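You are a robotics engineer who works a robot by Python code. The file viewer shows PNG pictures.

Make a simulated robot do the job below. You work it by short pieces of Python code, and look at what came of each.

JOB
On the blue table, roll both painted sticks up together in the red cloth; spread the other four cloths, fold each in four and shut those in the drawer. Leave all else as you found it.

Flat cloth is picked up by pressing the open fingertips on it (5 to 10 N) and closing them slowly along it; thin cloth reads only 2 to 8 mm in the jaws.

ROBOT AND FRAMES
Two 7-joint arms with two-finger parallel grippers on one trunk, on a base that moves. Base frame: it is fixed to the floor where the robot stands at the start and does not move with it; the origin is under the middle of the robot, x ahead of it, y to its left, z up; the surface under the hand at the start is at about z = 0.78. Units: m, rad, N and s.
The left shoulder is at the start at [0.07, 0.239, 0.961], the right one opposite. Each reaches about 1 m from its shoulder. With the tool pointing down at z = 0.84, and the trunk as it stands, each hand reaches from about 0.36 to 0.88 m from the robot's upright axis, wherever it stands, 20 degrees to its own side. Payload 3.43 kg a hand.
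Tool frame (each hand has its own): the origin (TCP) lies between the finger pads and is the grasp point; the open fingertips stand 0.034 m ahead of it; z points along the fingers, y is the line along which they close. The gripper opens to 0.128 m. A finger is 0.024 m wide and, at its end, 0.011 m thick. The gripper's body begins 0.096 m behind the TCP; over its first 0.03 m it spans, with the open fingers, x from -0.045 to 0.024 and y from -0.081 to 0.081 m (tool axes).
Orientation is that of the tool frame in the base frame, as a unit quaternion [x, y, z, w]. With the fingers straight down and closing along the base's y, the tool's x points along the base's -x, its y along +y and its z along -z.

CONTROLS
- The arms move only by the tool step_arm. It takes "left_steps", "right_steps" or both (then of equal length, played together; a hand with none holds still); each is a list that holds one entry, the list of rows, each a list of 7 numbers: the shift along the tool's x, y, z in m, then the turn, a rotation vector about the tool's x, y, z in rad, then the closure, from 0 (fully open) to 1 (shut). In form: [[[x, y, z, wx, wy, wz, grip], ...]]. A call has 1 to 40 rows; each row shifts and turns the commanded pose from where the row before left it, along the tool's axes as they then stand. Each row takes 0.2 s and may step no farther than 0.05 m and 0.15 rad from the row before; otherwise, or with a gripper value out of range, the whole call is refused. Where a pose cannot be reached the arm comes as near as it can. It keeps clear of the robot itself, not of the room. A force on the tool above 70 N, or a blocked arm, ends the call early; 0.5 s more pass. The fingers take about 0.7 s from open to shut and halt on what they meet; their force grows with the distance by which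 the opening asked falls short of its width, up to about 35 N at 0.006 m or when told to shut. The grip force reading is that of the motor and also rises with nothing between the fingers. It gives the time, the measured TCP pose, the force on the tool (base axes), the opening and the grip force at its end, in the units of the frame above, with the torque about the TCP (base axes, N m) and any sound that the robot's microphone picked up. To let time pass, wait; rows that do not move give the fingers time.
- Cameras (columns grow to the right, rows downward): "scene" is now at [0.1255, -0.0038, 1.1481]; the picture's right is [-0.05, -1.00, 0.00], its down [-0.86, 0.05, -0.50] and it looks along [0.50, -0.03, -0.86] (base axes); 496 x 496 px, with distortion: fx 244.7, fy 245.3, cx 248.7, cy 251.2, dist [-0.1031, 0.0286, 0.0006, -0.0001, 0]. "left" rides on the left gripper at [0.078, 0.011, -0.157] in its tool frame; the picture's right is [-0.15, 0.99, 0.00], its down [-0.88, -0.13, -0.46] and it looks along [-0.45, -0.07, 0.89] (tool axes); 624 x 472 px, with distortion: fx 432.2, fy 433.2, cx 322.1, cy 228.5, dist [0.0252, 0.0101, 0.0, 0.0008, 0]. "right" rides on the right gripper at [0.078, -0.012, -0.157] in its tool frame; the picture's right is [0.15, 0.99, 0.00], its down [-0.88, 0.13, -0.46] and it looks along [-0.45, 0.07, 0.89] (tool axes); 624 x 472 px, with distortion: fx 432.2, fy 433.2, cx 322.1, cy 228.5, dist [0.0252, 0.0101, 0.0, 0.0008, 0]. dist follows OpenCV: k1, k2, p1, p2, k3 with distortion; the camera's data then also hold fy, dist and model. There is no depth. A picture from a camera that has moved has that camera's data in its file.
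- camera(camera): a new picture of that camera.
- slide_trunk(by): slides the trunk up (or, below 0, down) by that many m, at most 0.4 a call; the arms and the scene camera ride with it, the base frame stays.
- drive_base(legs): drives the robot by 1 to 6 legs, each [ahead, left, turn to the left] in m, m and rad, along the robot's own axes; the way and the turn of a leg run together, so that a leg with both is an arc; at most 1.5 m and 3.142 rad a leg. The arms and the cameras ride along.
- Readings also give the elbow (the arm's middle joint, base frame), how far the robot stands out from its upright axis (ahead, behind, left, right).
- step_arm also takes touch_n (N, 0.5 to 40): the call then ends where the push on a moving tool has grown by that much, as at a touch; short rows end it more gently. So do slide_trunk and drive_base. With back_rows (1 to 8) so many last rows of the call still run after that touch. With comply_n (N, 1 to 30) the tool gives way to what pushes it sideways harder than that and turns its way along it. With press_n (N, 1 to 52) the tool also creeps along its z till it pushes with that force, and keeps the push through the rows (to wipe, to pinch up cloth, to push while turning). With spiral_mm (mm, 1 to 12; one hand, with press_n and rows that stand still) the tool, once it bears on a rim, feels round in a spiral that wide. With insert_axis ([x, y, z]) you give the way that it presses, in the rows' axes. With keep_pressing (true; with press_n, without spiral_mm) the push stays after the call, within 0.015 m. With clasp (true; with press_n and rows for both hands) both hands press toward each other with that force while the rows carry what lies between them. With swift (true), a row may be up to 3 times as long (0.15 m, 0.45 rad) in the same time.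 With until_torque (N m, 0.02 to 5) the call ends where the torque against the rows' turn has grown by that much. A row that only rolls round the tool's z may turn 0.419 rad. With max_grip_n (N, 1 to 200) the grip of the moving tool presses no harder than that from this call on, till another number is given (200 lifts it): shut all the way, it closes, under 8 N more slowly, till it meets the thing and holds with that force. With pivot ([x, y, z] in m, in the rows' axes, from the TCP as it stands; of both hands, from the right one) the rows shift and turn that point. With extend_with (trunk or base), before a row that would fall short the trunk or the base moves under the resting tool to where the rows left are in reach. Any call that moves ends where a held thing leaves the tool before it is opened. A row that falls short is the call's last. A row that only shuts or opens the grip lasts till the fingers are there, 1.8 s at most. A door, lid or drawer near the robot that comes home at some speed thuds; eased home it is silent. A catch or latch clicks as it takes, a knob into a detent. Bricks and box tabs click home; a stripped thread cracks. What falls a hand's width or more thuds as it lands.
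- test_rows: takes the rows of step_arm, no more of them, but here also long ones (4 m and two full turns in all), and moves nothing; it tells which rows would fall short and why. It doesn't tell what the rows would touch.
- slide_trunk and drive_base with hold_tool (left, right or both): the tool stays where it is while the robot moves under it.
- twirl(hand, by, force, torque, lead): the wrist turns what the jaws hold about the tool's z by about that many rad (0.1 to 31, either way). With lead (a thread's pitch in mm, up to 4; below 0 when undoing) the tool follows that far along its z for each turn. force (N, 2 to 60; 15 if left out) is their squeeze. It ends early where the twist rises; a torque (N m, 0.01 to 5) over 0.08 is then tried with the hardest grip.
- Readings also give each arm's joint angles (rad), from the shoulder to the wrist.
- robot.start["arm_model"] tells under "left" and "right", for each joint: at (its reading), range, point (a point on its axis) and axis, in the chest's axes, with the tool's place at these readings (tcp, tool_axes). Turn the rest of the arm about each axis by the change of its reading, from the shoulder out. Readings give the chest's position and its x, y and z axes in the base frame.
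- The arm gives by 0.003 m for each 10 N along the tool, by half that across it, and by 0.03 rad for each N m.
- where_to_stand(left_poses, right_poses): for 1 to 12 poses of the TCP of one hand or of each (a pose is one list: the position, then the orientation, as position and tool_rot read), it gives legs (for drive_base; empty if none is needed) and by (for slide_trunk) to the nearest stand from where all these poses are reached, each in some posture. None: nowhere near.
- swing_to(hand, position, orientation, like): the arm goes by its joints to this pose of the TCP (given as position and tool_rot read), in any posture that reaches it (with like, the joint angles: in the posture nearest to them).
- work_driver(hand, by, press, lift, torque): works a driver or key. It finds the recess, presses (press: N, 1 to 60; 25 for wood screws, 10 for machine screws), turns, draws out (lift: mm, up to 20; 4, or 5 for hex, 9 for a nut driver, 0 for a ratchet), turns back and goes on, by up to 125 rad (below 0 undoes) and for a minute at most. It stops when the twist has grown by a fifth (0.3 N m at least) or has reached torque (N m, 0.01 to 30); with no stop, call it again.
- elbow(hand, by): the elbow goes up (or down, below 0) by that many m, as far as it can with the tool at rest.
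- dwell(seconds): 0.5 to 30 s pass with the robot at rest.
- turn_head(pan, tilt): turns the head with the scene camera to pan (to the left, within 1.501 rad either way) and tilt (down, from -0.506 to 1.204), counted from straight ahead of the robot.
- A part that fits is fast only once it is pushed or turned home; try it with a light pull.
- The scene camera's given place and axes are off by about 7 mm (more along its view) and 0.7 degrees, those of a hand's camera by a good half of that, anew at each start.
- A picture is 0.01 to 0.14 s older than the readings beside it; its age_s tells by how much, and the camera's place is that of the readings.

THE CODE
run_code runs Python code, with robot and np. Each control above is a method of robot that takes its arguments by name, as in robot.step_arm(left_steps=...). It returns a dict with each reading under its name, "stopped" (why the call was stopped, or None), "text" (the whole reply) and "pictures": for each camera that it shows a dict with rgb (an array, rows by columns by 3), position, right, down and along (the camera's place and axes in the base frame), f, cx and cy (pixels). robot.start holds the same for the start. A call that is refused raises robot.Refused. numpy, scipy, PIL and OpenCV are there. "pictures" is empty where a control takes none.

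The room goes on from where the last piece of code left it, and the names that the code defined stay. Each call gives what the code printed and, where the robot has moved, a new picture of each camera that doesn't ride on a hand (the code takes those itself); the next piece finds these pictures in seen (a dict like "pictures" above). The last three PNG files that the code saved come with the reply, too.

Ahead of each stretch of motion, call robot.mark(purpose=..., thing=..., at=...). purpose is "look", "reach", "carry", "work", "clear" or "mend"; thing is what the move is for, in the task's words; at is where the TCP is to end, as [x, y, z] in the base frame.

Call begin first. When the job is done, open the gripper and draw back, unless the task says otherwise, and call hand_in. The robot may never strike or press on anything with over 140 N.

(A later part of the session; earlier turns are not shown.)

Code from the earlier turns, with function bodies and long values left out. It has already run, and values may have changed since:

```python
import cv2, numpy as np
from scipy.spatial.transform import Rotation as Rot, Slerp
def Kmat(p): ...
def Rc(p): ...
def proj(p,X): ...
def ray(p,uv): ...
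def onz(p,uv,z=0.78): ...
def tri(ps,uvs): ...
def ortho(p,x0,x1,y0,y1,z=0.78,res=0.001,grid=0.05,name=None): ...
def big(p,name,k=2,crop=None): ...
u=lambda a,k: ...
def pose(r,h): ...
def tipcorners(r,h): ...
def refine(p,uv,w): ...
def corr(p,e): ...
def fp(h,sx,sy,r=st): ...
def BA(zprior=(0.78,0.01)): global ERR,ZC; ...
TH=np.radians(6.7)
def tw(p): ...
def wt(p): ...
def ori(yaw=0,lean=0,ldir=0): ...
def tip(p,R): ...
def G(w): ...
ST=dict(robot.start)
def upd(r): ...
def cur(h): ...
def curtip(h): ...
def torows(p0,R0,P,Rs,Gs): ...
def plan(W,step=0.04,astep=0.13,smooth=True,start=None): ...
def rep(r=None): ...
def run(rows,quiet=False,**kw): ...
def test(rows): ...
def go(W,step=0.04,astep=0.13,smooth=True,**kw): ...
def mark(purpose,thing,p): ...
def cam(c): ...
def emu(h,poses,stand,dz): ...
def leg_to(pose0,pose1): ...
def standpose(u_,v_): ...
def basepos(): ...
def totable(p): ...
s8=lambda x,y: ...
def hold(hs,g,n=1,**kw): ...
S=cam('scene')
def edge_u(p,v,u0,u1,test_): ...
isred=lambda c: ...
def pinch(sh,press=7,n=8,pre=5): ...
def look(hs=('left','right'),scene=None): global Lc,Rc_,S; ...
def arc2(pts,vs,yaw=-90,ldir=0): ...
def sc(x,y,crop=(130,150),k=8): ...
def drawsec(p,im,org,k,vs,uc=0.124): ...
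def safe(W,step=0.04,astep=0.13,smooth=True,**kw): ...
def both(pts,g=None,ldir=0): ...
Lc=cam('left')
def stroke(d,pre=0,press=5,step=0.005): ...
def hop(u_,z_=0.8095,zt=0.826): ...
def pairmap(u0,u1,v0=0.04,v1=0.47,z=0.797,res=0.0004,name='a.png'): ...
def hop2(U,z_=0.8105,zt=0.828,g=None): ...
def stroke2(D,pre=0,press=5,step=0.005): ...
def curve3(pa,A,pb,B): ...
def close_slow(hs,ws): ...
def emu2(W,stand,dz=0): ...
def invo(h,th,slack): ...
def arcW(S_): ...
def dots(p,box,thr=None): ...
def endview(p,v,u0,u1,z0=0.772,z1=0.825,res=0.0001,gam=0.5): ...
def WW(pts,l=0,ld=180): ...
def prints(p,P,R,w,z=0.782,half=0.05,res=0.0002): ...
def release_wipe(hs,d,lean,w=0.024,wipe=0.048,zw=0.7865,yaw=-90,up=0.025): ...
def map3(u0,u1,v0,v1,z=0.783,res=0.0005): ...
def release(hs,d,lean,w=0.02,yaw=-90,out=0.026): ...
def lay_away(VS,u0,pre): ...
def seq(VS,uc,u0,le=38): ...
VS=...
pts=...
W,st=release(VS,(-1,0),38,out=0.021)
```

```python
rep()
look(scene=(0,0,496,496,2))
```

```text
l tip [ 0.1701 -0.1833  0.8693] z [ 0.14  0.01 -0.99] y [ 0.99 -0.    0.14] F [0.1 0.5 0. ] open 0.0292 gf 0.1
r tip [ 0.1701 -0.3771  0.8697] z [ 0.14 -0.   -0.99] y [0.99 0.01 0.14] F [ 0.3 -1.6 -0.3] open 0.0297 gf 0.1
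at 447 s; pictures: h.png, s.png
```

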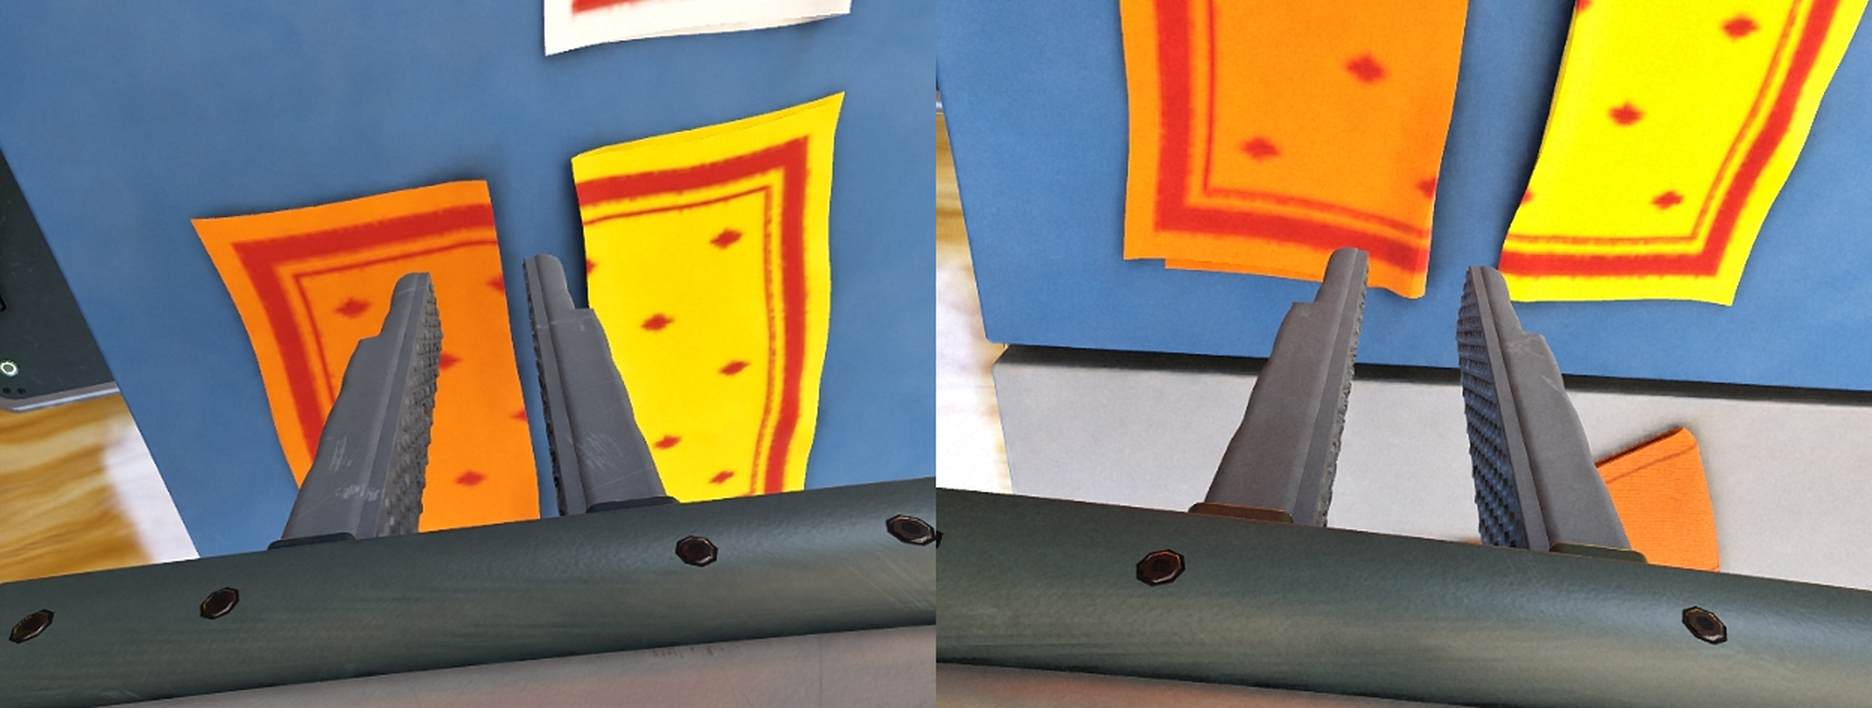

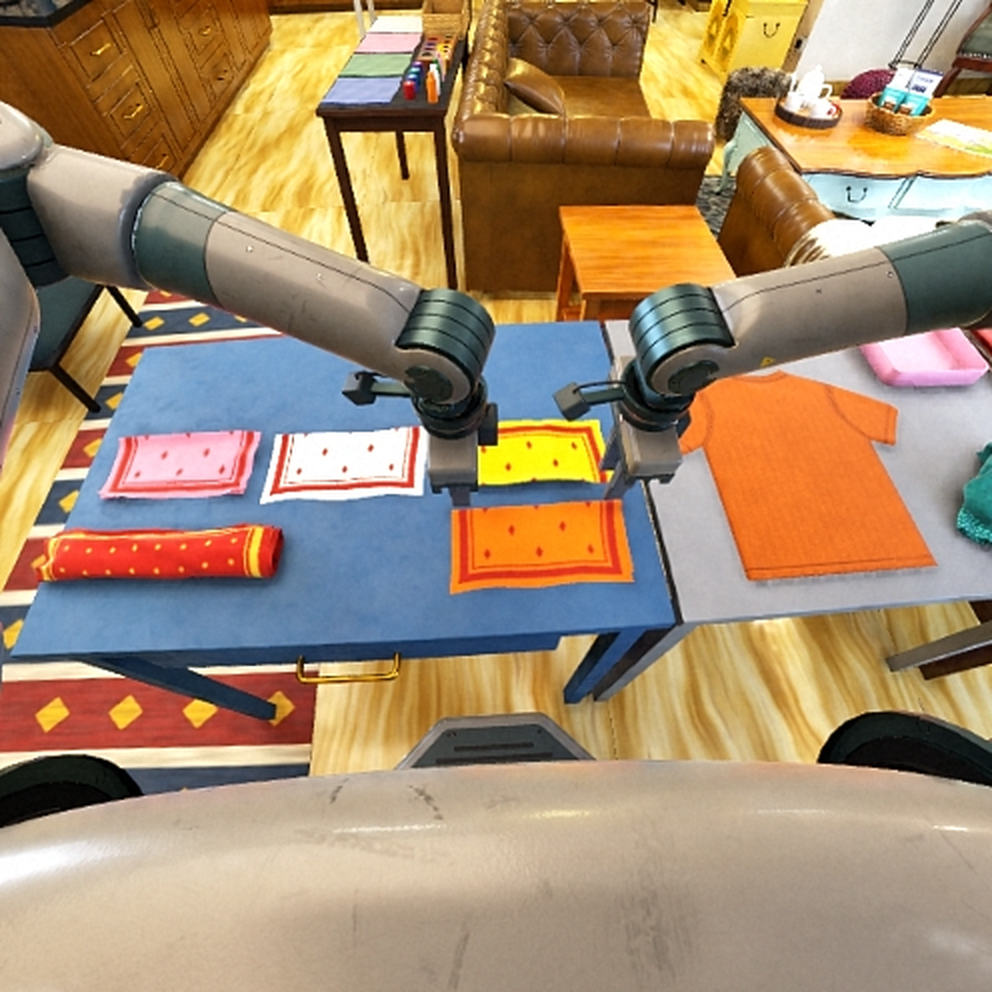

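```python
print(basepos())
def short(t):
    return 'OK' if 'every row is in reach' in t else t.replace('\n',' ')[:330]
def hpose(lean,side=0):
    # closing in the u-z plane, body leaning to the robot; side: swing about the closing axis
    return ori(-90,lean,180)*Rot.from_rotvec([0,np.radians(side),0])
HB=np.array([-0.027,-0.007,0.693])
def htip(R,du=0,deep=0.016): return HB+[du,0,0]+R.apply([0,0,deep])
for stand,dz in [((-0.306,-0.206),0),((-0.40,-0.206),0),((-0.50,0),0),((-0.50,0),-0.15),((-0.50,-0.1),0),((-0.62,0),0),((-0.62,0),-0.15)]:
    for h in ['left','right']:
        for lean,side in [(35,0),(60,0),(60,40 if h=='left' else -40)]:
            R=hpose(lean,side)
            W={h:[(htip(R)+[-0.05,0,0.1],R),(htip(R),R),(htip(R,-0.11),R),(htip(R,-0.22),R)]}
            print(stand,dz,h,lean,side,np.round(R.apply([0,0,-1]),2),short(emu2(W,stand,dz)))
```

```text
pose from here; it does with the base -0.318 m ahead and 0.318 to the left; with extend_with the robot looks for a place from which the rows are in reach)
(-0.5, 0) 0 left 35 0 [-0.57  0.    0.82] OK
(-0.5, 0) 0 left 60 0 [-0.87  0.    0.5 ] left hand would fall short: row 3, 4 (row 3: joint 3, 6 at its end (1 is at the shoulder); short by 0.059 m and 0.0 rad; another posture of the arm reaches the last pose; with extend_with the robot looks for a place from which the rows are in reach)
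(-0.5, 0) 0 left 60 40 [-0.66 -0.64  0.38] left hand would fall short: row 1, 2, 3, 4 (row 1: joint 2, 6 at its end (1 is at the shoulder); short by 0.015 m and 0.14 rad; no clear posture reaches the last pose from here; it does with the base -0.141 m ahead and -0.141 to the left; it does with the tool turned by [-0.122, -0.017, -0.227] rad about the base axes; with exte
(-0.5, 0) 0 right 35 0 [-0.57  0.    0.82] OK
(-0.5, 0) 0 right 60 0 [-0.87  0.    0.5 ] right hand would fall short: row 1, 2, 3, 4 (row 1: joint 3, 6 at its end (1 is at the shoulder); short by 0.007 m and 0.035 rad; another posture of the arm reaches the last pose; with extend_with the robot looks for a place from which the rows are in reach)
(-0.5, 0) 0 right 60 -40 [-0.66  0.64  0.38] right hand would fall short: row 1, 2, 3, 4 (row 1: the arm would meet the other arm; short by 0.097 m and 0.506 rad; no clear posture reaches the last pose from here; it does with the base -0.071 m ahead and 0.071 to the left; it does with the tool turned by [0.175, 0.157, 0.105] rad about the base axes; with extend_with the ro
(-0.5, 0) -0.15 left 35 0 [-0.57  0.    0.82] left hand would fall short: row 4 (row 4: the arm would meet the robot's body; short by 0.083 m and 0.0 rad; the last pose is in reach with the trunk moved by 0.1 m; with extend_with the robot looks for a place from which the rows are in reach)
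(-0.5, 0) -0.15 left 60 0 [-0.87  0.    0.5 ] left hand would fall short: row 3, 4 (row 3: joint 2, 6 at its end (1 is at the shoulder); short by 0.056 m and 0.0 rad; the last pose is in reach with the trunk moved by 0.05 m; with extend_with the robot looks for a place from which the rows are in reach)
(-0.5, 0) -0.15 left 60 40 [-0.66 -0.64  0.38] left hand would fall short: row 1, 2, 3, 4 (row 1: joint 2, 6 at its end (1 is at the shoulder); short by 0.01 m and 0.122 rad; no clear posture reaches the last pose from here; it does with the base -0.141 m ahead and -0.141 to the left; with extend_with the robot looks for a place from which the rows are in reach)
(-0.5, 0) -0.15 right 35 0 [-0.57  0.    0.82] right hand would fall short: row 4 (row 4: joint 4 at its end (1 is at the shoulder); short by 0.086 m and 0.0 rad; the last pose is in reach with the trunk moved by 0.1 m; with extend_with the robot looks for a place from which the rows are in reach)
(-0.5, 0) -0.15 right 60 0 [-0.87  0.    0.5 ] right hand would fall short: row 1, 2, 3, 4 (row 1: joint 4 at its end (1 is at the shoulder); short by 0.122 m and 0.611 rad; the last pose is in reach with the trunk moved by 0.05 m; with extend_with the robot looks for a place from which the rows are in reach)
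(-0.5, 0) -0.15 right 60 -40 [-0.66  0.64  0.38] right hand would fall short: row 1, 2, 3, 4 (row 1: the arm would meet the other arm; short by 0.032 m and 0.192 rad; no clear posture reaches the last pose from here; it does with the base -0.071 m ahead and 0.071 to the left and the trunk moved by 0.15; it does with the tool turned by [0.017, -0.279, 0.436] rad about the base 
(-0.5, -0.1) 0 left 35 0 [-0.57  0.    0.82] OK
(-0.5, -0.1) 0 left 60 0 [-0.87  0.    0.5 ] left hand would fall short: row 1, 2 (row 1: joint 3, 6 at its end (1 is at the shoulder); short by 0.019 m and 0.122 rad; another posture of the arm reaches the last pose; with extend_with the robot looks for a place from which the rows are in reach)
(-0.5, -0.1) 0 left 60 40 [-0.66 -0.64  0.38] left hand would fall short: row 3, 4 (row 3: joint 3, 6 at its end (1 is at the shoulder); short by 0.084 m and 0.017 rad; the last pose is in reach with the trunk moved by 0.1 m; with extend_with the robot looks for a place from which the rows are in reach)
(-0.5, -0.1) 0 right 35 0 [-0.57  0.    0.82] right hand would fall short: row 1, 2, 3, 4 (row 1: the arm would meet the other arm; short by 0.145 m and 0.244 rad; another posture of the arm reaches the last pose; with extend_with the robot looks for a place from which the rows are in reach)
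(-0.5, -0.1) 0 right 60 0 [-0.87  0.    0.5 ] right hand would fall short: row 1, 2, 3, 4 (row 1: the arm would meet the other arm; short by 0.049 m and 0.14 rad; the last pose is in reach with the trunk moved by -0.05 m; with extend_with the robot looks for a place from which the rows are in reach)
(-0.5, -0.1) 0 right 60 -40 [-0.66  0.64  0.38] right hand would fall short: row 1, 2, 3, 4 (row 1: the arm would meet the other arm; short by 0.206 m and 0.785 rad; no clear posture reaches the last pose from here; it does with the base -0.141 m ahead and 0.141 to the left; it does with the tool turned by [0.262, 0.035, 0.454] rad about the base axes; with extend_with the ro
(-0.62, 0) 0 left 35 0 [-0.57  0.    0.82] OK
(-0.62, 0) 0 left 60 0 [-0.87  0.    0.5 ] OK
(-0.62, 0) 0 left 60 40 [-0.66 -0.64  0.38] left hand would fall short: row 1, 2, 3, 4 (row 1: the arm would meet the other arm; short by 0.088 m and 0.785 rad; the last pose is in reach with the trunk moved by -0.6 m; with extend_with the robot looks for a place from which the rows are in reach)
(-0.62, 0) 0 right 35 0 [-0.57  0.    0.82] right hand would fall short: row 1, 2, 3 (row 1: the arm would meet the other arm; short by 0.07 m and 0.157 rad; another posture of the arm reaches the last pose; with extend_with the robot looks for a place from which the rows are in reach)
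(-0.62, 0) 0 right 60 0 [-0.87  0.    0.5 ] right hand would fall short: row 2, 3, 4 (row 2: joint 3, 5 at its end (1 is at the shoulder); short by 0.026 m and 0.017 rad; another posture of the arm reaches the last pose; with extend_with the robot looks for a place from which the rows are in reach)
(-0.62, 0) 0 right 60 -40 [-0.66  0.64  0.38] right hand would fall short: row 1, 2, 3, 4 (row 1: the arm would meet the other arm; short by 0.133 m and 0.698 rad; the last pose is in reach with the trunk moved by -0.6 m; with extend_with the robot looks for a place from which the rows are in reach)
(-0.62, 0) -0.15 left 35 0 [-0.57  0.    0.82] OK
(-0.62, 0) -0.15 left 60 0 [-0.87  0.    0.5 ] left hand would fall short: row 4 (row 4: joint 2, 6 at its end (1 is at the shoulder); short by 0.047 m and 0.0 rad; the last pose is in reach with the trunk moved by 0.05 m; with extend_with the robot looks for a place from which the rows are in reach)
(-0.62, 0) -0.15 left 60 40 [-0.66 -0.64  0.38] left hand would fall short: row 1, 2, 3, 4 (row 1: the arm would meet the other arm; short by 0.054 m and 0.716 rad; the last pose is in reach with the trunk moved by -0.45 m; with extend_with the robot looks for a place from which the rows are in reach)
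(-0.62, 0) -0.15 right 35 0 [-0.57  0.    0.82] right hand would fall short: row 1, 2, 3, 4 (row 1: the arm would meet the other arm; short by 0.125 m and 0.314 rad; another posture of the arm reaches the last pose; with extend_with the robot looks for a place from which the rows are in reach)
(-0.62, 0) -0.15 right 60 0 [-0.87  0.    0.5 ] right hand would fall short: row 1, 2, 3, 4 (row 1: the arm would meet the other arm; short by 0.036 m and 0.175 rad; the last pose is in reach with the trunk moved by 0.05 m; with extend_with the robot looks for a place from which the rows are in reach)
(-0.62, 0) -0.15 right 60 -40 [-0.66  0.64  0.38] right hand would fall short: row 1, 2, 3, 4 (row 1: the arm would meet the other arm; short by 0.136 m and 0.803 rad; the last pose is in reach with the trunk moved by -0.45 m; with extend_with the robot looks for a place from which the rows are in reach)
at 447 s; pictures: scene
```

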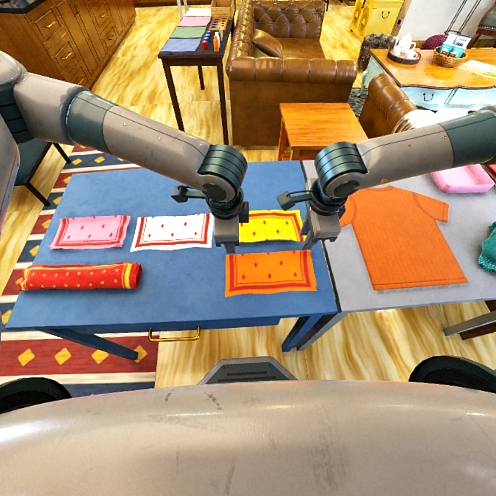

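```python
rep()
CEN={'pink':(0.295,0.278),'white':(0.283,0.005),'yellow':(0.288,-0.282),'orange':(0.127,-0.283)}
def short(t,n=170):
    return 'OK' if 'every row is in reach' in t else t.replace('\n',' ')[:n]
for stand,dz in [((-0.50,0),0),((-0.48,0),0),((-0.46,0),0),((-0.50,0),-0.05),((-0.50,0),-0.1)]:
    print('==',stand,dz)
    for nm,h in [('pink','left'),('white','left'),('yellow','right'),('orange','right')]:
        c=CEN[nm];R=ori(0)
        print(' ',nm,short(emu2({h:[(np.array([c[0]-0.1,c[1],0.9]),R),(np.array([c[0],c[1],0.779]),R),(np.array([c[0],c[1],0.93]),R)]},stand,dz),130))
    R=hpose(35)
    print('  pull',short(emu2({'left':[(htip(R)+[-0.05,0,0.1],R),(htip(R),R),(htip(R,-0.11),R),(htip(R,-0.22),R)]},stand,dz),130))
```

```text
l tip [ 0.1701 -0.1833  0.8693] z [ 0.14  0.01 -0.99] y [ 0.99 -0.    0.14] F [0.1 0.5 0. ] open 0.0292 gf 0.1
r tip [ 0.1701 -0.3771  0.8697] z [ 0.14 -0.   -0.99] y [0.99 0.01 0.14] F [ 0.3 -1.6 -0.3] open 0.0297 gf 0.1
== (-0.5, 0) 0
  pink OK
  white OK
  yellow OK
  orange OK
  pull OK
== (-0.48, 0) 0
  pink OK
  white OK
  yellow OK
  orange OK
  pull OK
== (-0.46, 0) 0
  pink OK
  white OK
  yellow OK
  orange OK
  pull left hand would fall short: row 4 (row 4: joint 3, 6 at its end (1 is at the shoulder); short by 0.011 m and 0.0 rad; another post
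== (-0.5, 0) -0.05
  pink OK
  white OK
  yellow OK
  orange OK
  pull OK
== (-0.5, 0) -0.1
  pink OK
  white OK
  yellow OK
  orange OK
  pull left hand would fall short: row 4 (row 4: the arm would meet the robot's body; short by 0.081 m and 0.0 rad; the last pose is in r
at 447 s; pictures: scene
```

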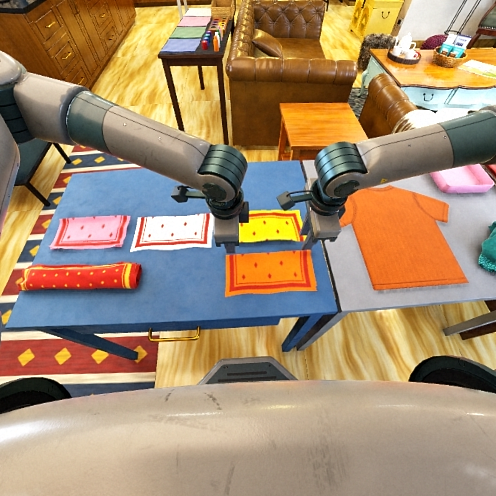

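```python
LAY=[(0,0.123,4),(0.004,0.109,8),(0.022,0.098,14),(0.052,0.079,22),(0.080,0.052,29),(0.102,0.026,35),(0.114,0.0135,38)]
def laypath(u_,v0,s,zf,yaw=0,k=1.0):
    return [(np.array([u_,v0+s*d,zf+z]),ori(yaw,l*k,90*s)) for d,z,l in LAY]
PARK={'left':(np.array([0.10,0.30,0.95]),ori(0)),'right':(np.array([0.10,-0.30,0.95]),ori(0))}
for stand,dz in [((-0.50,0),0),((-0.52,0),-0.05)]:
  print('==',stand,dz)
  for h,v0,s in [('left',0.275,-1),('left',0.135,-1),('left',0.015,1),('left',-0.135,1),('left',-0.275,1),('right',-0.275,1),('right',-0.135,1),('right',-0.015,-1),('right',0.135,-1),('right',0.275,-1)]:
    o='right' if h=='left' else 'left'
    P=[PARK[h],(np.array([-0.115,v0,0.93]),ori(0))]+laypath(-0.115,v0,s,0.65)
    print(' ',h,v0,s,short(emu2({h:P,o:[PARK[o]]*len(P)},stand,dz),190))
```

```text
== (-0.5, 0) 0
  left 0.275 -1 OK
  left 0.135 -1 OK
  left 0.015 1 OK
  left -0.135 1 OK
  left -0.275 1 OK
  right -0.275 1 OK
  right -0.135 1 OK
  right -0.015 -1 OK
  right 0.135 -1 OK
  right 0.275 -1 OK
== (-0.52, 0) -0.05
  left 0.275 -1 OK
  left 0.135 -1 OK
  left 0.015 1 OK
  left -0.135 1 OK
  left -0.275 1 OK
  right -0.275 1 OK
  right -0.135 1 OK
  right -0.015 -1 OK
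  right 0.135 -1 OK
  right 0.275 -1 OK
at 447 s; pictures: scene
```

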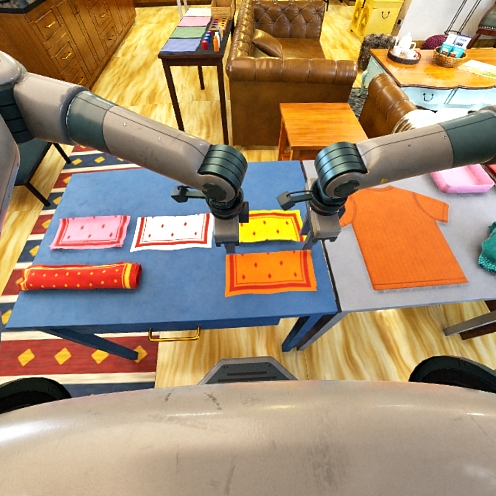

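```python
mark('reach','drawer',[-0.024,0.023,0.869])
r=upd(robot.drive_base(legs=[leg_to(np.array(ST['robot x, y, heading']),standpose(-0.50,0.0))]))
print(r['stopped'],basepos(),np.degrees(ST['robot x, y, heading'][2]-TH));rep()
look(scene=(100,130,400,370,4))
```

```text
None [-0.494 -0.003  0.233] 0.23278932108296096
l tip [-0.022   0.0211  0.869 ] z [ 0.14  0.01 -0.99] y [ 0.99 -0.    0.14] F [-0.  -0.2  0.6] open 0.0292 gf 0.0
r tip [-0.0224 -0.1729  0.8692] z [ 0.14 -0.   -0.99] y [0.99 0.01 0.14] F [-0.1 -0.7 -0.2] open 0.0297 gf 0.1
at 450 s; pictures: scene, h.png, s.png
```

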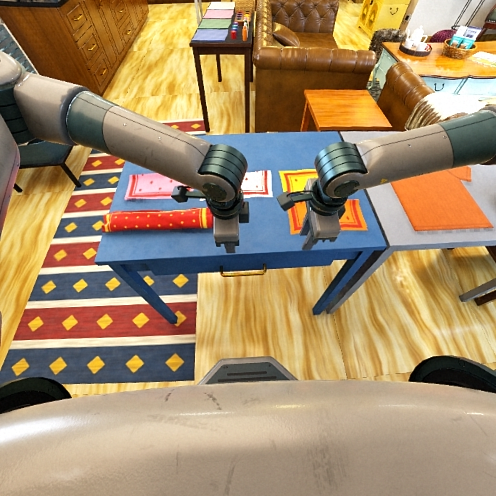

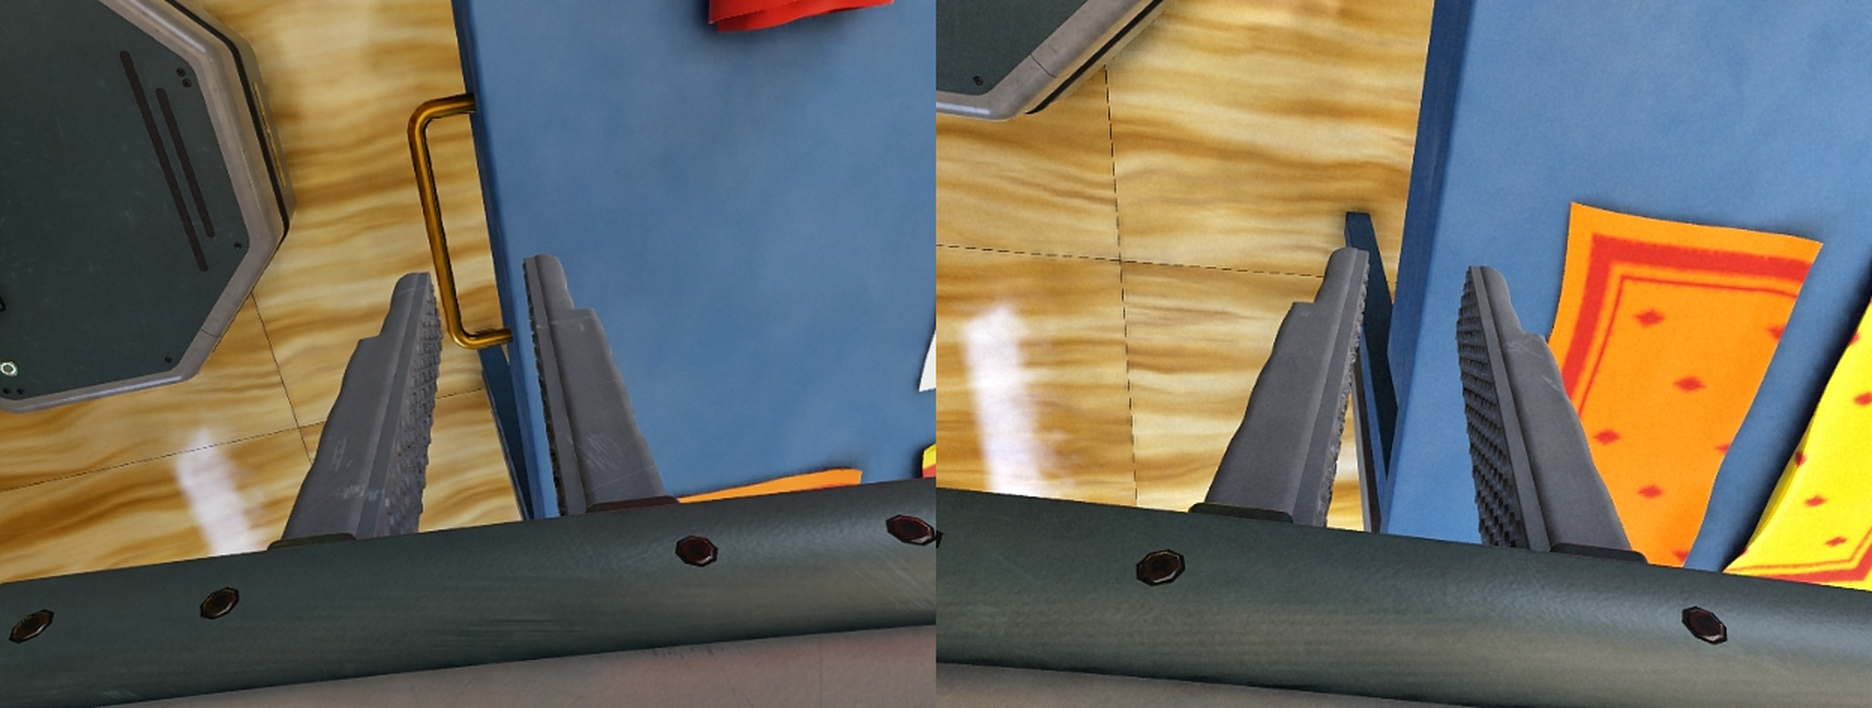

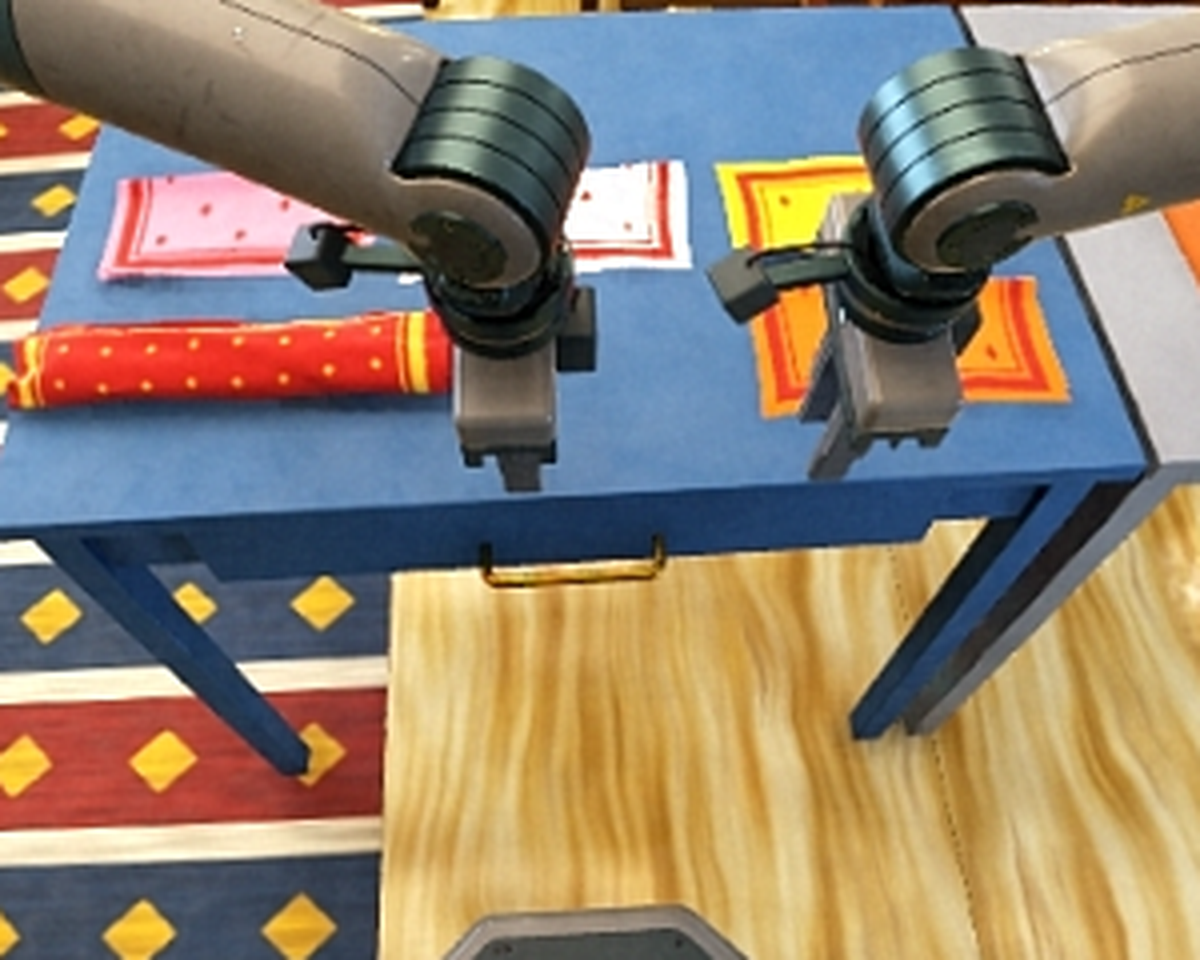

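```python
def hp(x,y): return ((x+0.5)/1.5-0.5,(y+0.5)/1.5-0.5)
def sp(x,y,x0=100,y0=130,k=4): return ((x+0.5)/k-0.5+x0,(y+0.5)/k-0.5+y0)
for a,b in [((417,110),(487,578)),((460,342),(659,569)),((473,102),(485,547)),((511,335),(659,539))]:
    X,res=tri([Lc,S],[hp(*a),sp(*b)]);print(np.round(X,4),np.round(res,4))
big(Lc,'a.png',5,(240,30,400,260))
print(np.round(wt(Lc['position']),3))
Lc_h0,S_h0=Lc,S
```

```text
[-0.0268  0.0622  0.6991] [0.001 0.001]
[-0.0267 -0.075   0.7006] [0.0006 0.0006]
[0.0028 0.0627 0.6971] [0.0007 0.0007]
[ 0.0052 -0.0792  0.6932] [0.001 0.001]
[-0.264  0.165  1.064]
at 450 s; pictures: a.png
```

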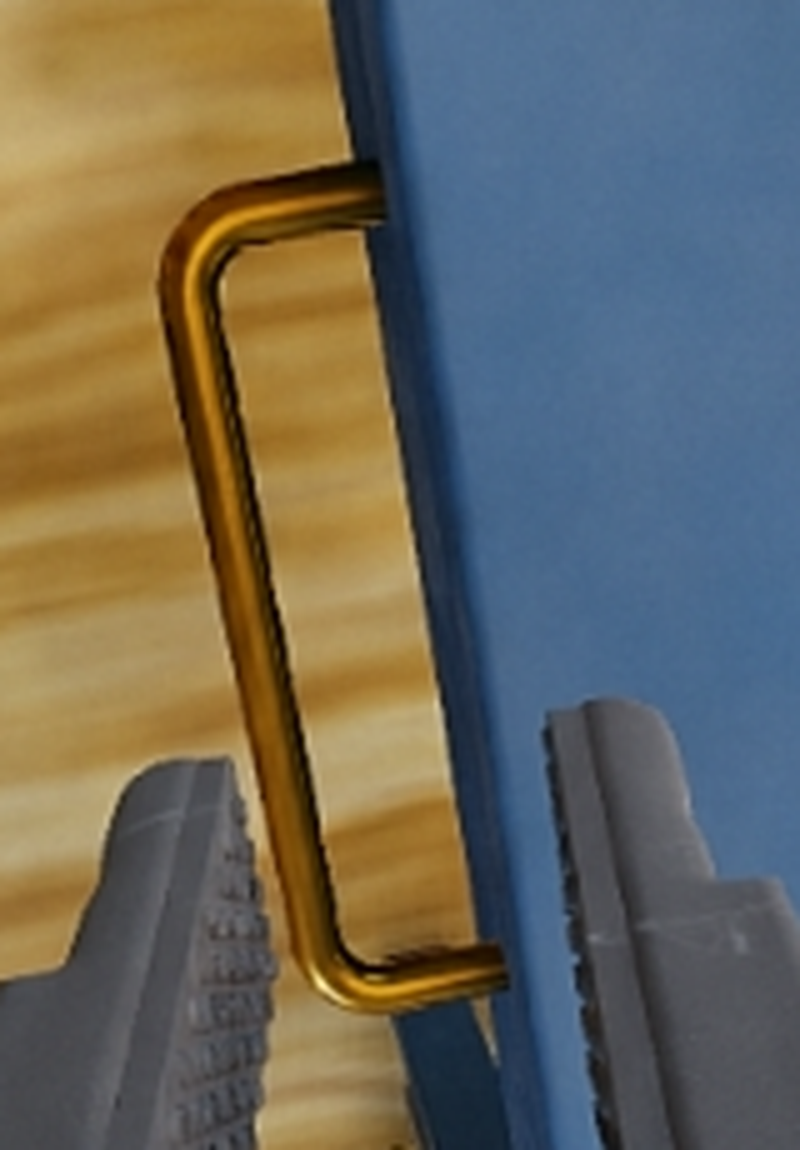

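```python
HB=np.array([-0.029,-0.007,0.697]);RH=ori(-90,38,180);zh=RH.apply([0,0,1])
pre=HB-0.022*zh
mark('reach','drawer',HB+0.016*zh)
W={'left':[([-0.075,0.005,0.80],ori(-90,28,180),G(0.03)),(pre,RH,G(0.03))],
   'right':[([0.05,-0.235,0.875],ori(-45,4,180),G(0.036)),([0.127,-0.283,0.85],ori(0),G(0.04))]}
safe(W,[0.035,0.025])
look(scene=(100,130,400,370,4))
big(Lc,'a.png',3,(160,60,480,400))
```

```text
l tip [-0.0428 -0.0066  0.7145] z [ 0.61 -0.   -0.79] y [ 0.79 -0.    0.61] F [-0.3  0.   1.9] open 0.0292 gf 0.0
r tip [ 0.1271 -0.2823  0.85  ] z [ 0. -0. -1.] y [ 0.  1. -0.] F [ 0.2 -0.1  0.6] open 0.0386 gf 0.0
t=453.9
at 454 s; pictures: scene, h.png, s.png, a.png
```

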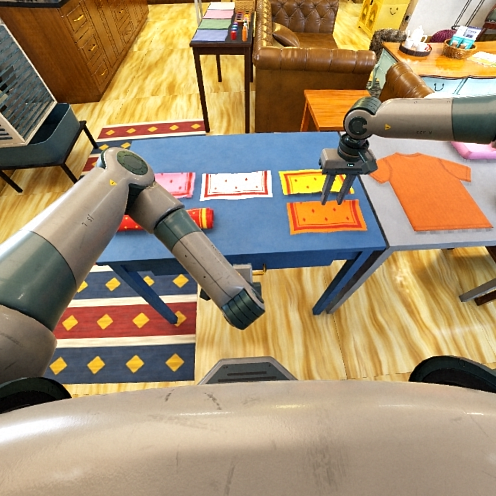

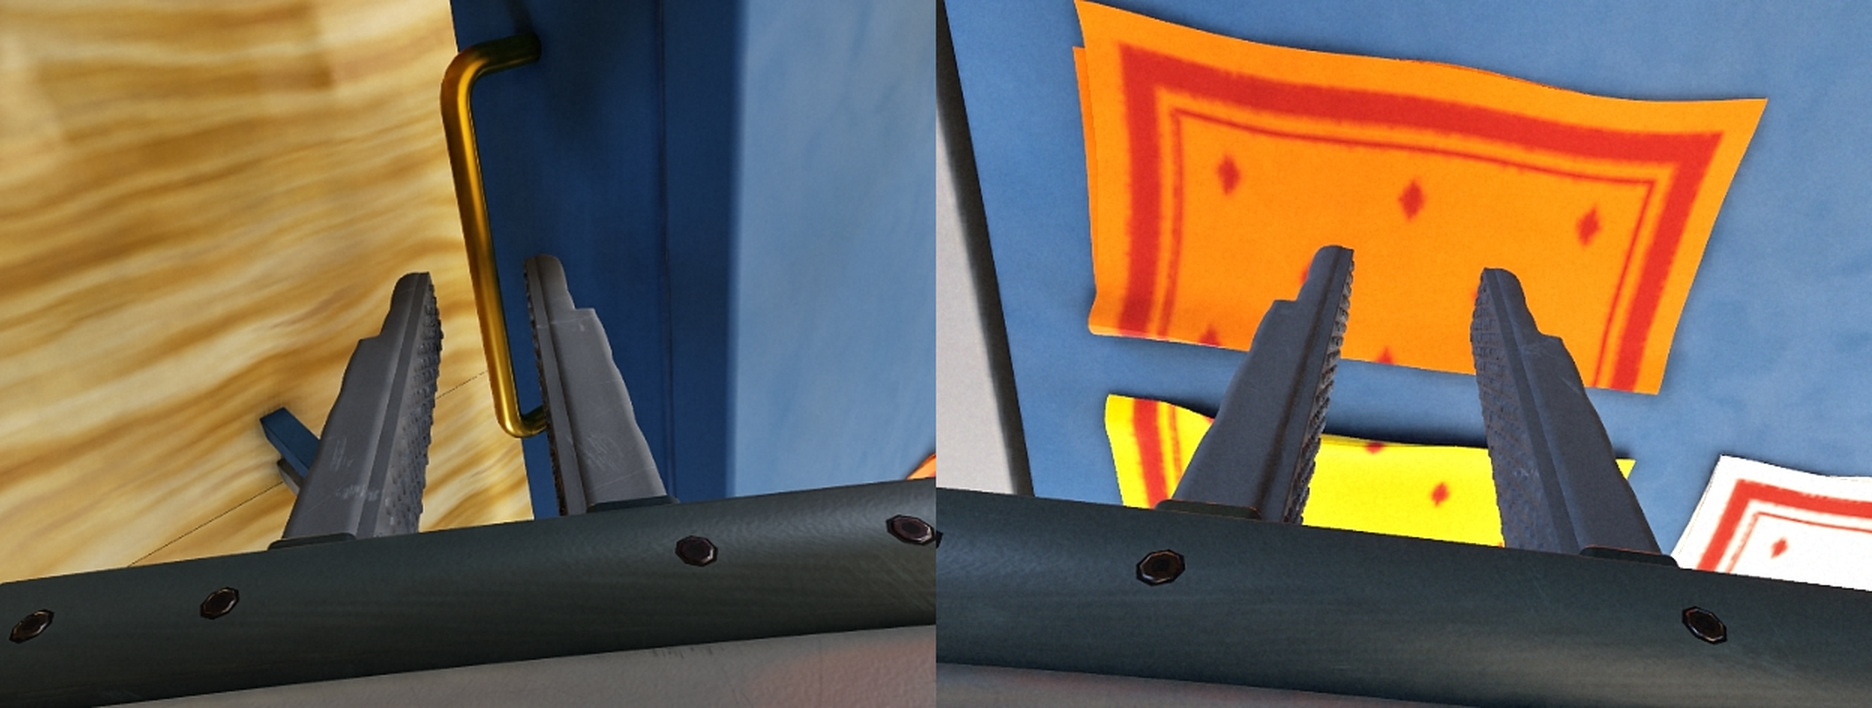

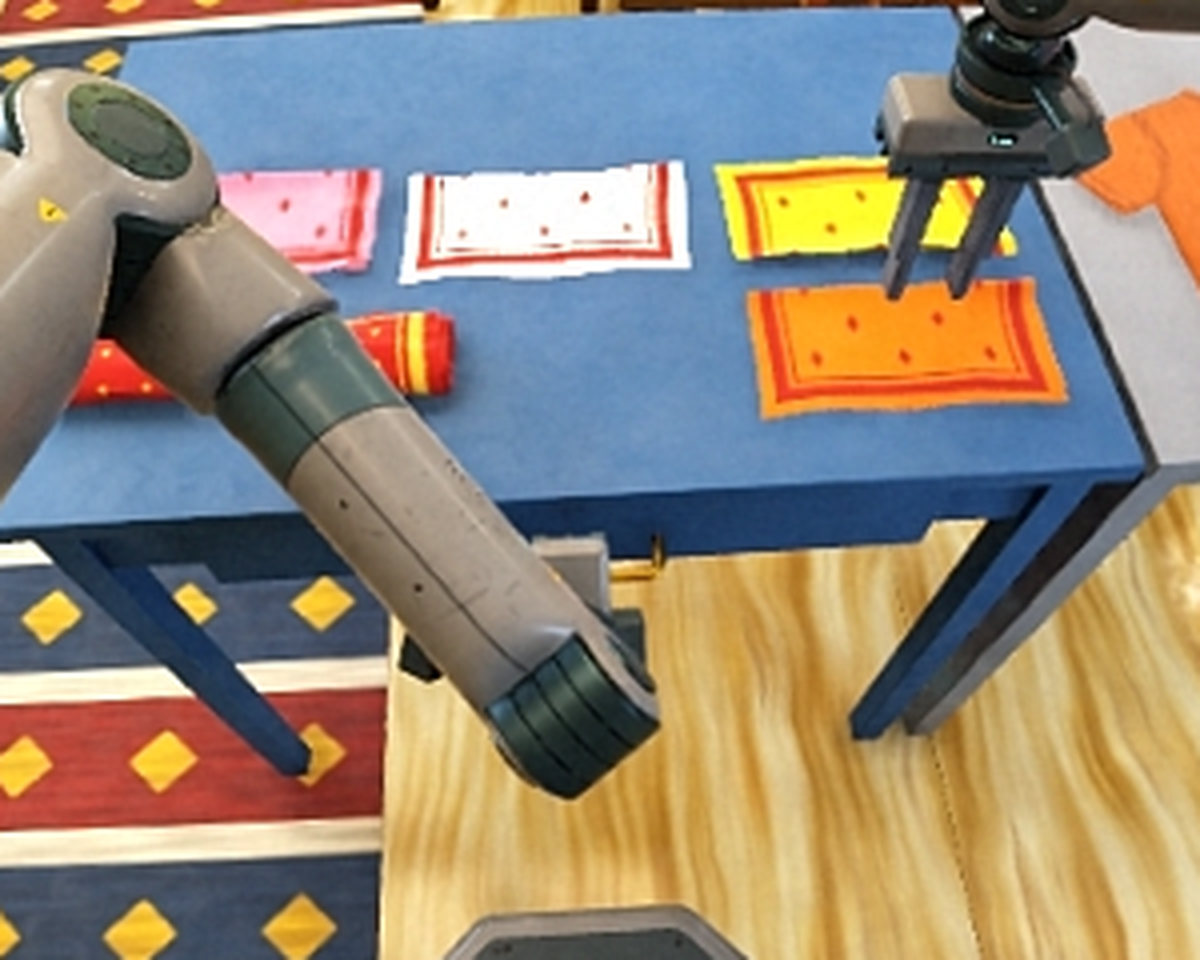

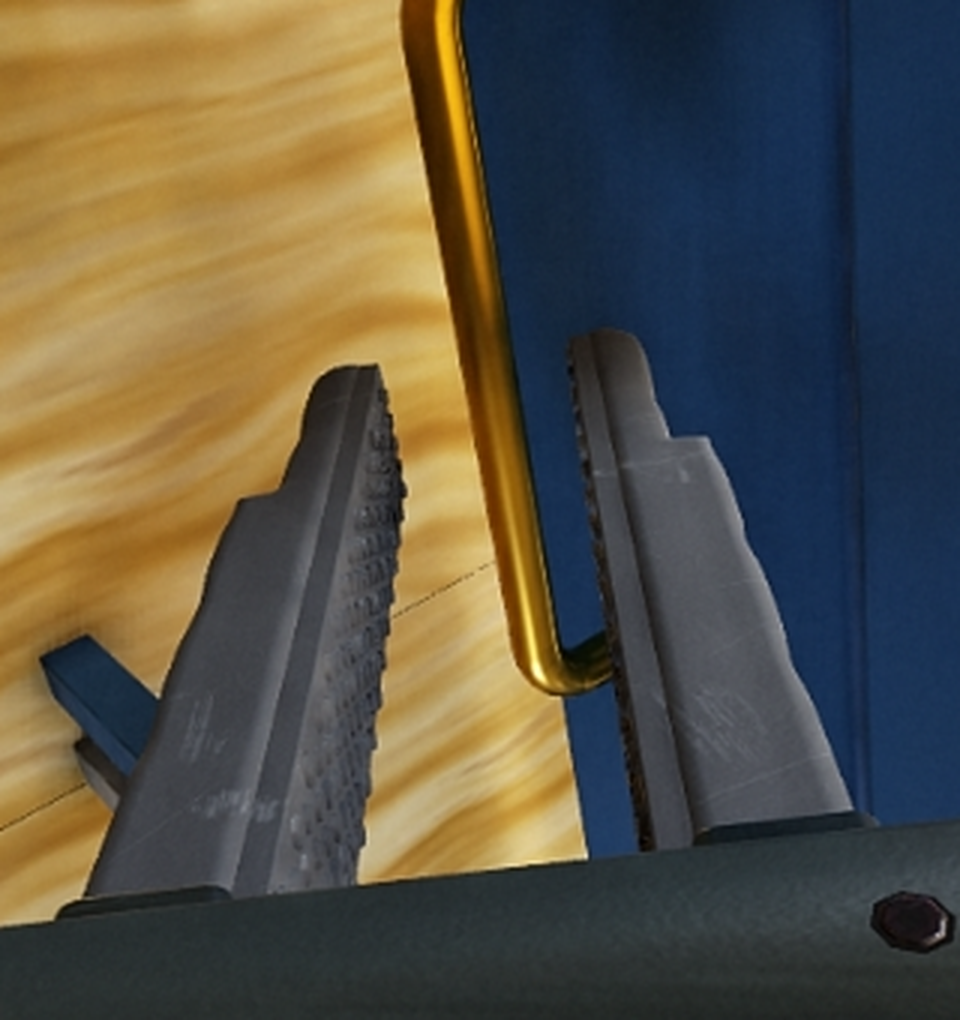

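```python
for a,b in [((417,110),(458,68)),((460,342),(514,427))]:
    X,res=tri([Lc_h0,Lc],[hp(*a),hp(*b)]);print(np.round(X,4),np.round(res,4))
g_=HB+0.016*zh
print(short(emu2({'left':[(g_,RH),(g_+[-0.12,0,0],RH),(g_+[-0.245,0,0],RH)]},basepos()[:2],0),300))
print('elbow',np.round(wt(ST['left_elbow']),3))
r=safe({'left':[(g_,RH,G(0.026))]},0.012,touch_n=8)
if not r['stopped']:
    r=run({'left':[[0,0,0,0,0,0,1.0]]*2},comply_n=4);rep(r)
look();big(Lc,'a.png',3,(160,60,480,400))
```

```text
[-0.0272  0.0621  0.6999] [0.0011 0.0011]
[-0.0266 -0.0741  0.6992] [0.0011 0.0011]
OK
elbow [-0.015  0.216  1.09 ]
l tip [-0.0193 -0.0068  0.6846] z [ 0.62  0.   -0.79] y [0.79 0.   0.62] F [-0.3 -0.2  2. ] open 0.026 gf 0.1
r tip [ 0.1271 -0.2822  0.85  ] z [ 0. -0. -1.] y [ 0.  1. -0.] F [ 0.3 -0.4  1.2] open 0.0386 gf 0.1
t=456.2
  t=456.9 left joints allow a turn about the tool's z of: [4.014, -4.014]
l tip [-0.0177 -0.0068  0.6853] z [ 0.62  0.   -0.79] y [0.79 0.01 0.62] F [1.7 1.5 3.9] open 0.0097 gf 35.2
r tip [ 0.1272 -0.2821  0.8499] z [ 0. -0. -1.] y [ 0.  1. -0.] F [ 0.1 -0.1  1. ] open 0.0386 gf 0.0
at 457 s; pictures: scene, h.png, a.png
```

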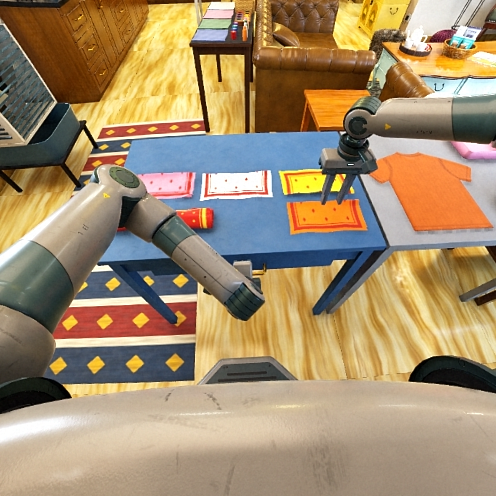

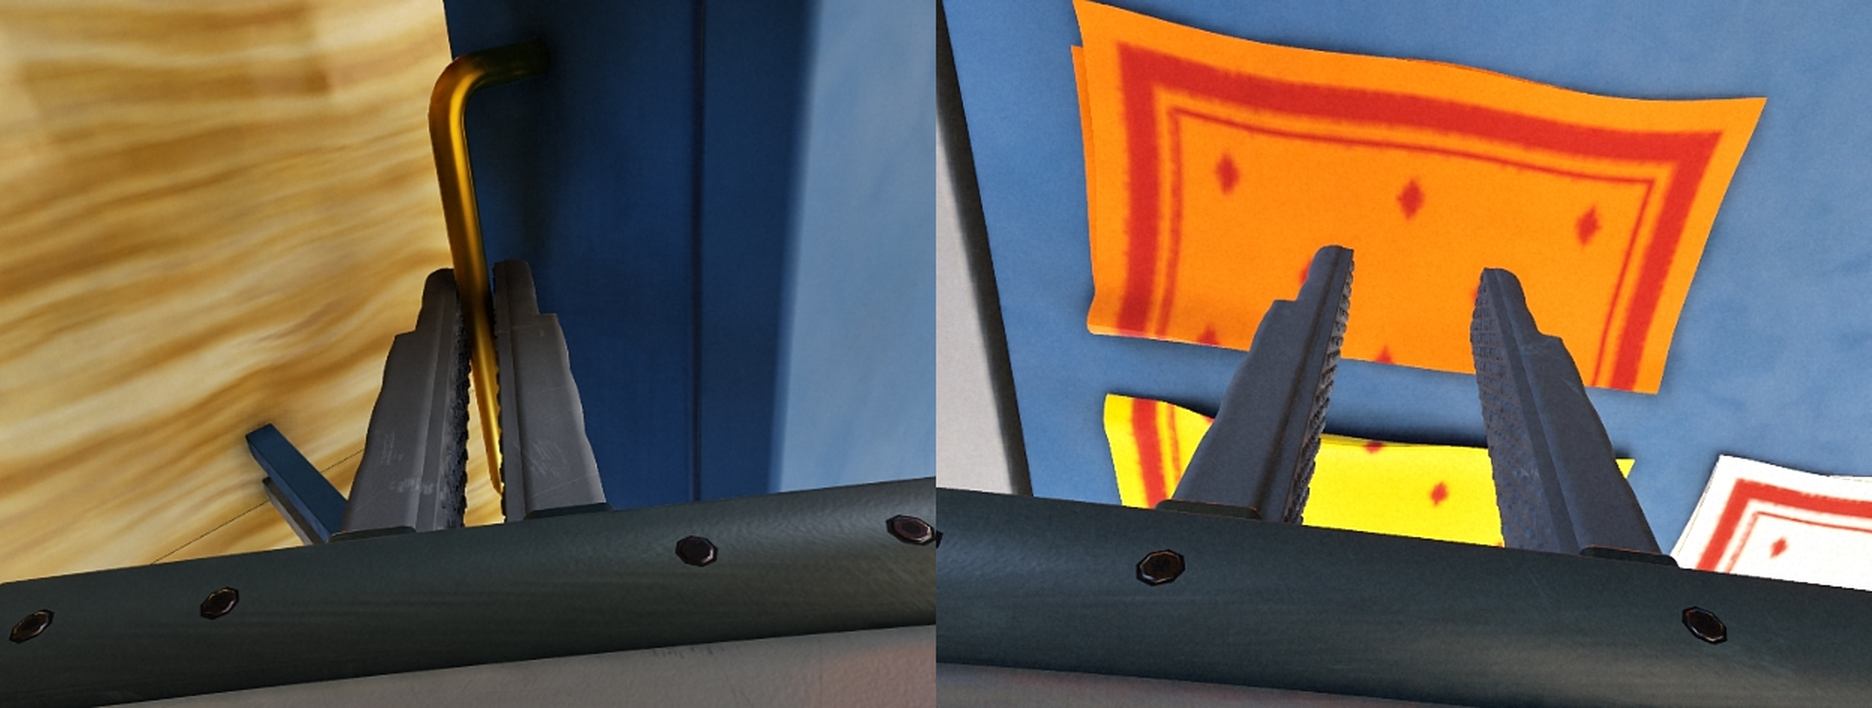

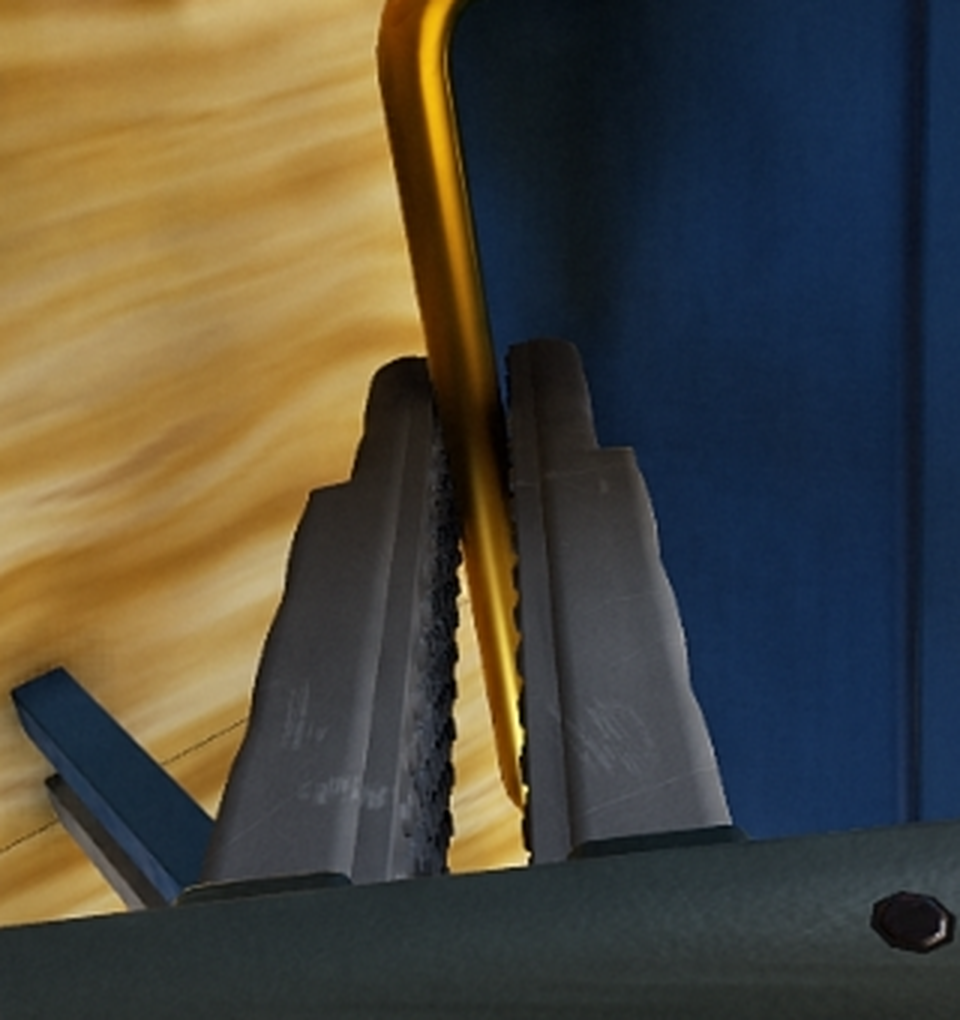

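```python
H0=curtip('left').copy();RH0=cur('left')[1]
mark('work','drawer',H0+[-0.24,0,0])
st=np.array([0.002,0.004,0.007,0.011,0.015,0.018]+[0.02]*6+[0.017,0.014,0.011,0.009,0.006,0.004,0.002]);print(st.sum())
d=RH0.inv().apply([-1,0,0])
rows={'left':[[*map(float,d*s),0,0,0,1.0] for s in st]}
print(short(test(rows),300))
r=run(rows,comply_n=10);rep(r)
look(scene=(100,160,400,400,4))
```

```text
0.24
OK
  t=460.6 left hand out of reach, approached as far as the arm can: row 16 (row 16: joint 3, 6 at its end (1 is at the shoulder); short by 0.006 m and 0.0 rad) | left joints allow a turn about the tool's z of: [4.363, -1.571]
l tip [-0.2337 -0.0093  0.6852] z [ 0.62  0.   -0.78] y [0.78 0.01 0.62] F [13.3 -7.2  3. ] open 0.0097 gf 34.9
r tip [ 0.1275 -0.2822  0.8496] z [ 0. -0. -1.] y [ 0.  1. -0.] F [ 0.2 -0.   1. ] open 0.0386 gf 0.1
at 461 s; pictures: scene, h.png, s.png
```

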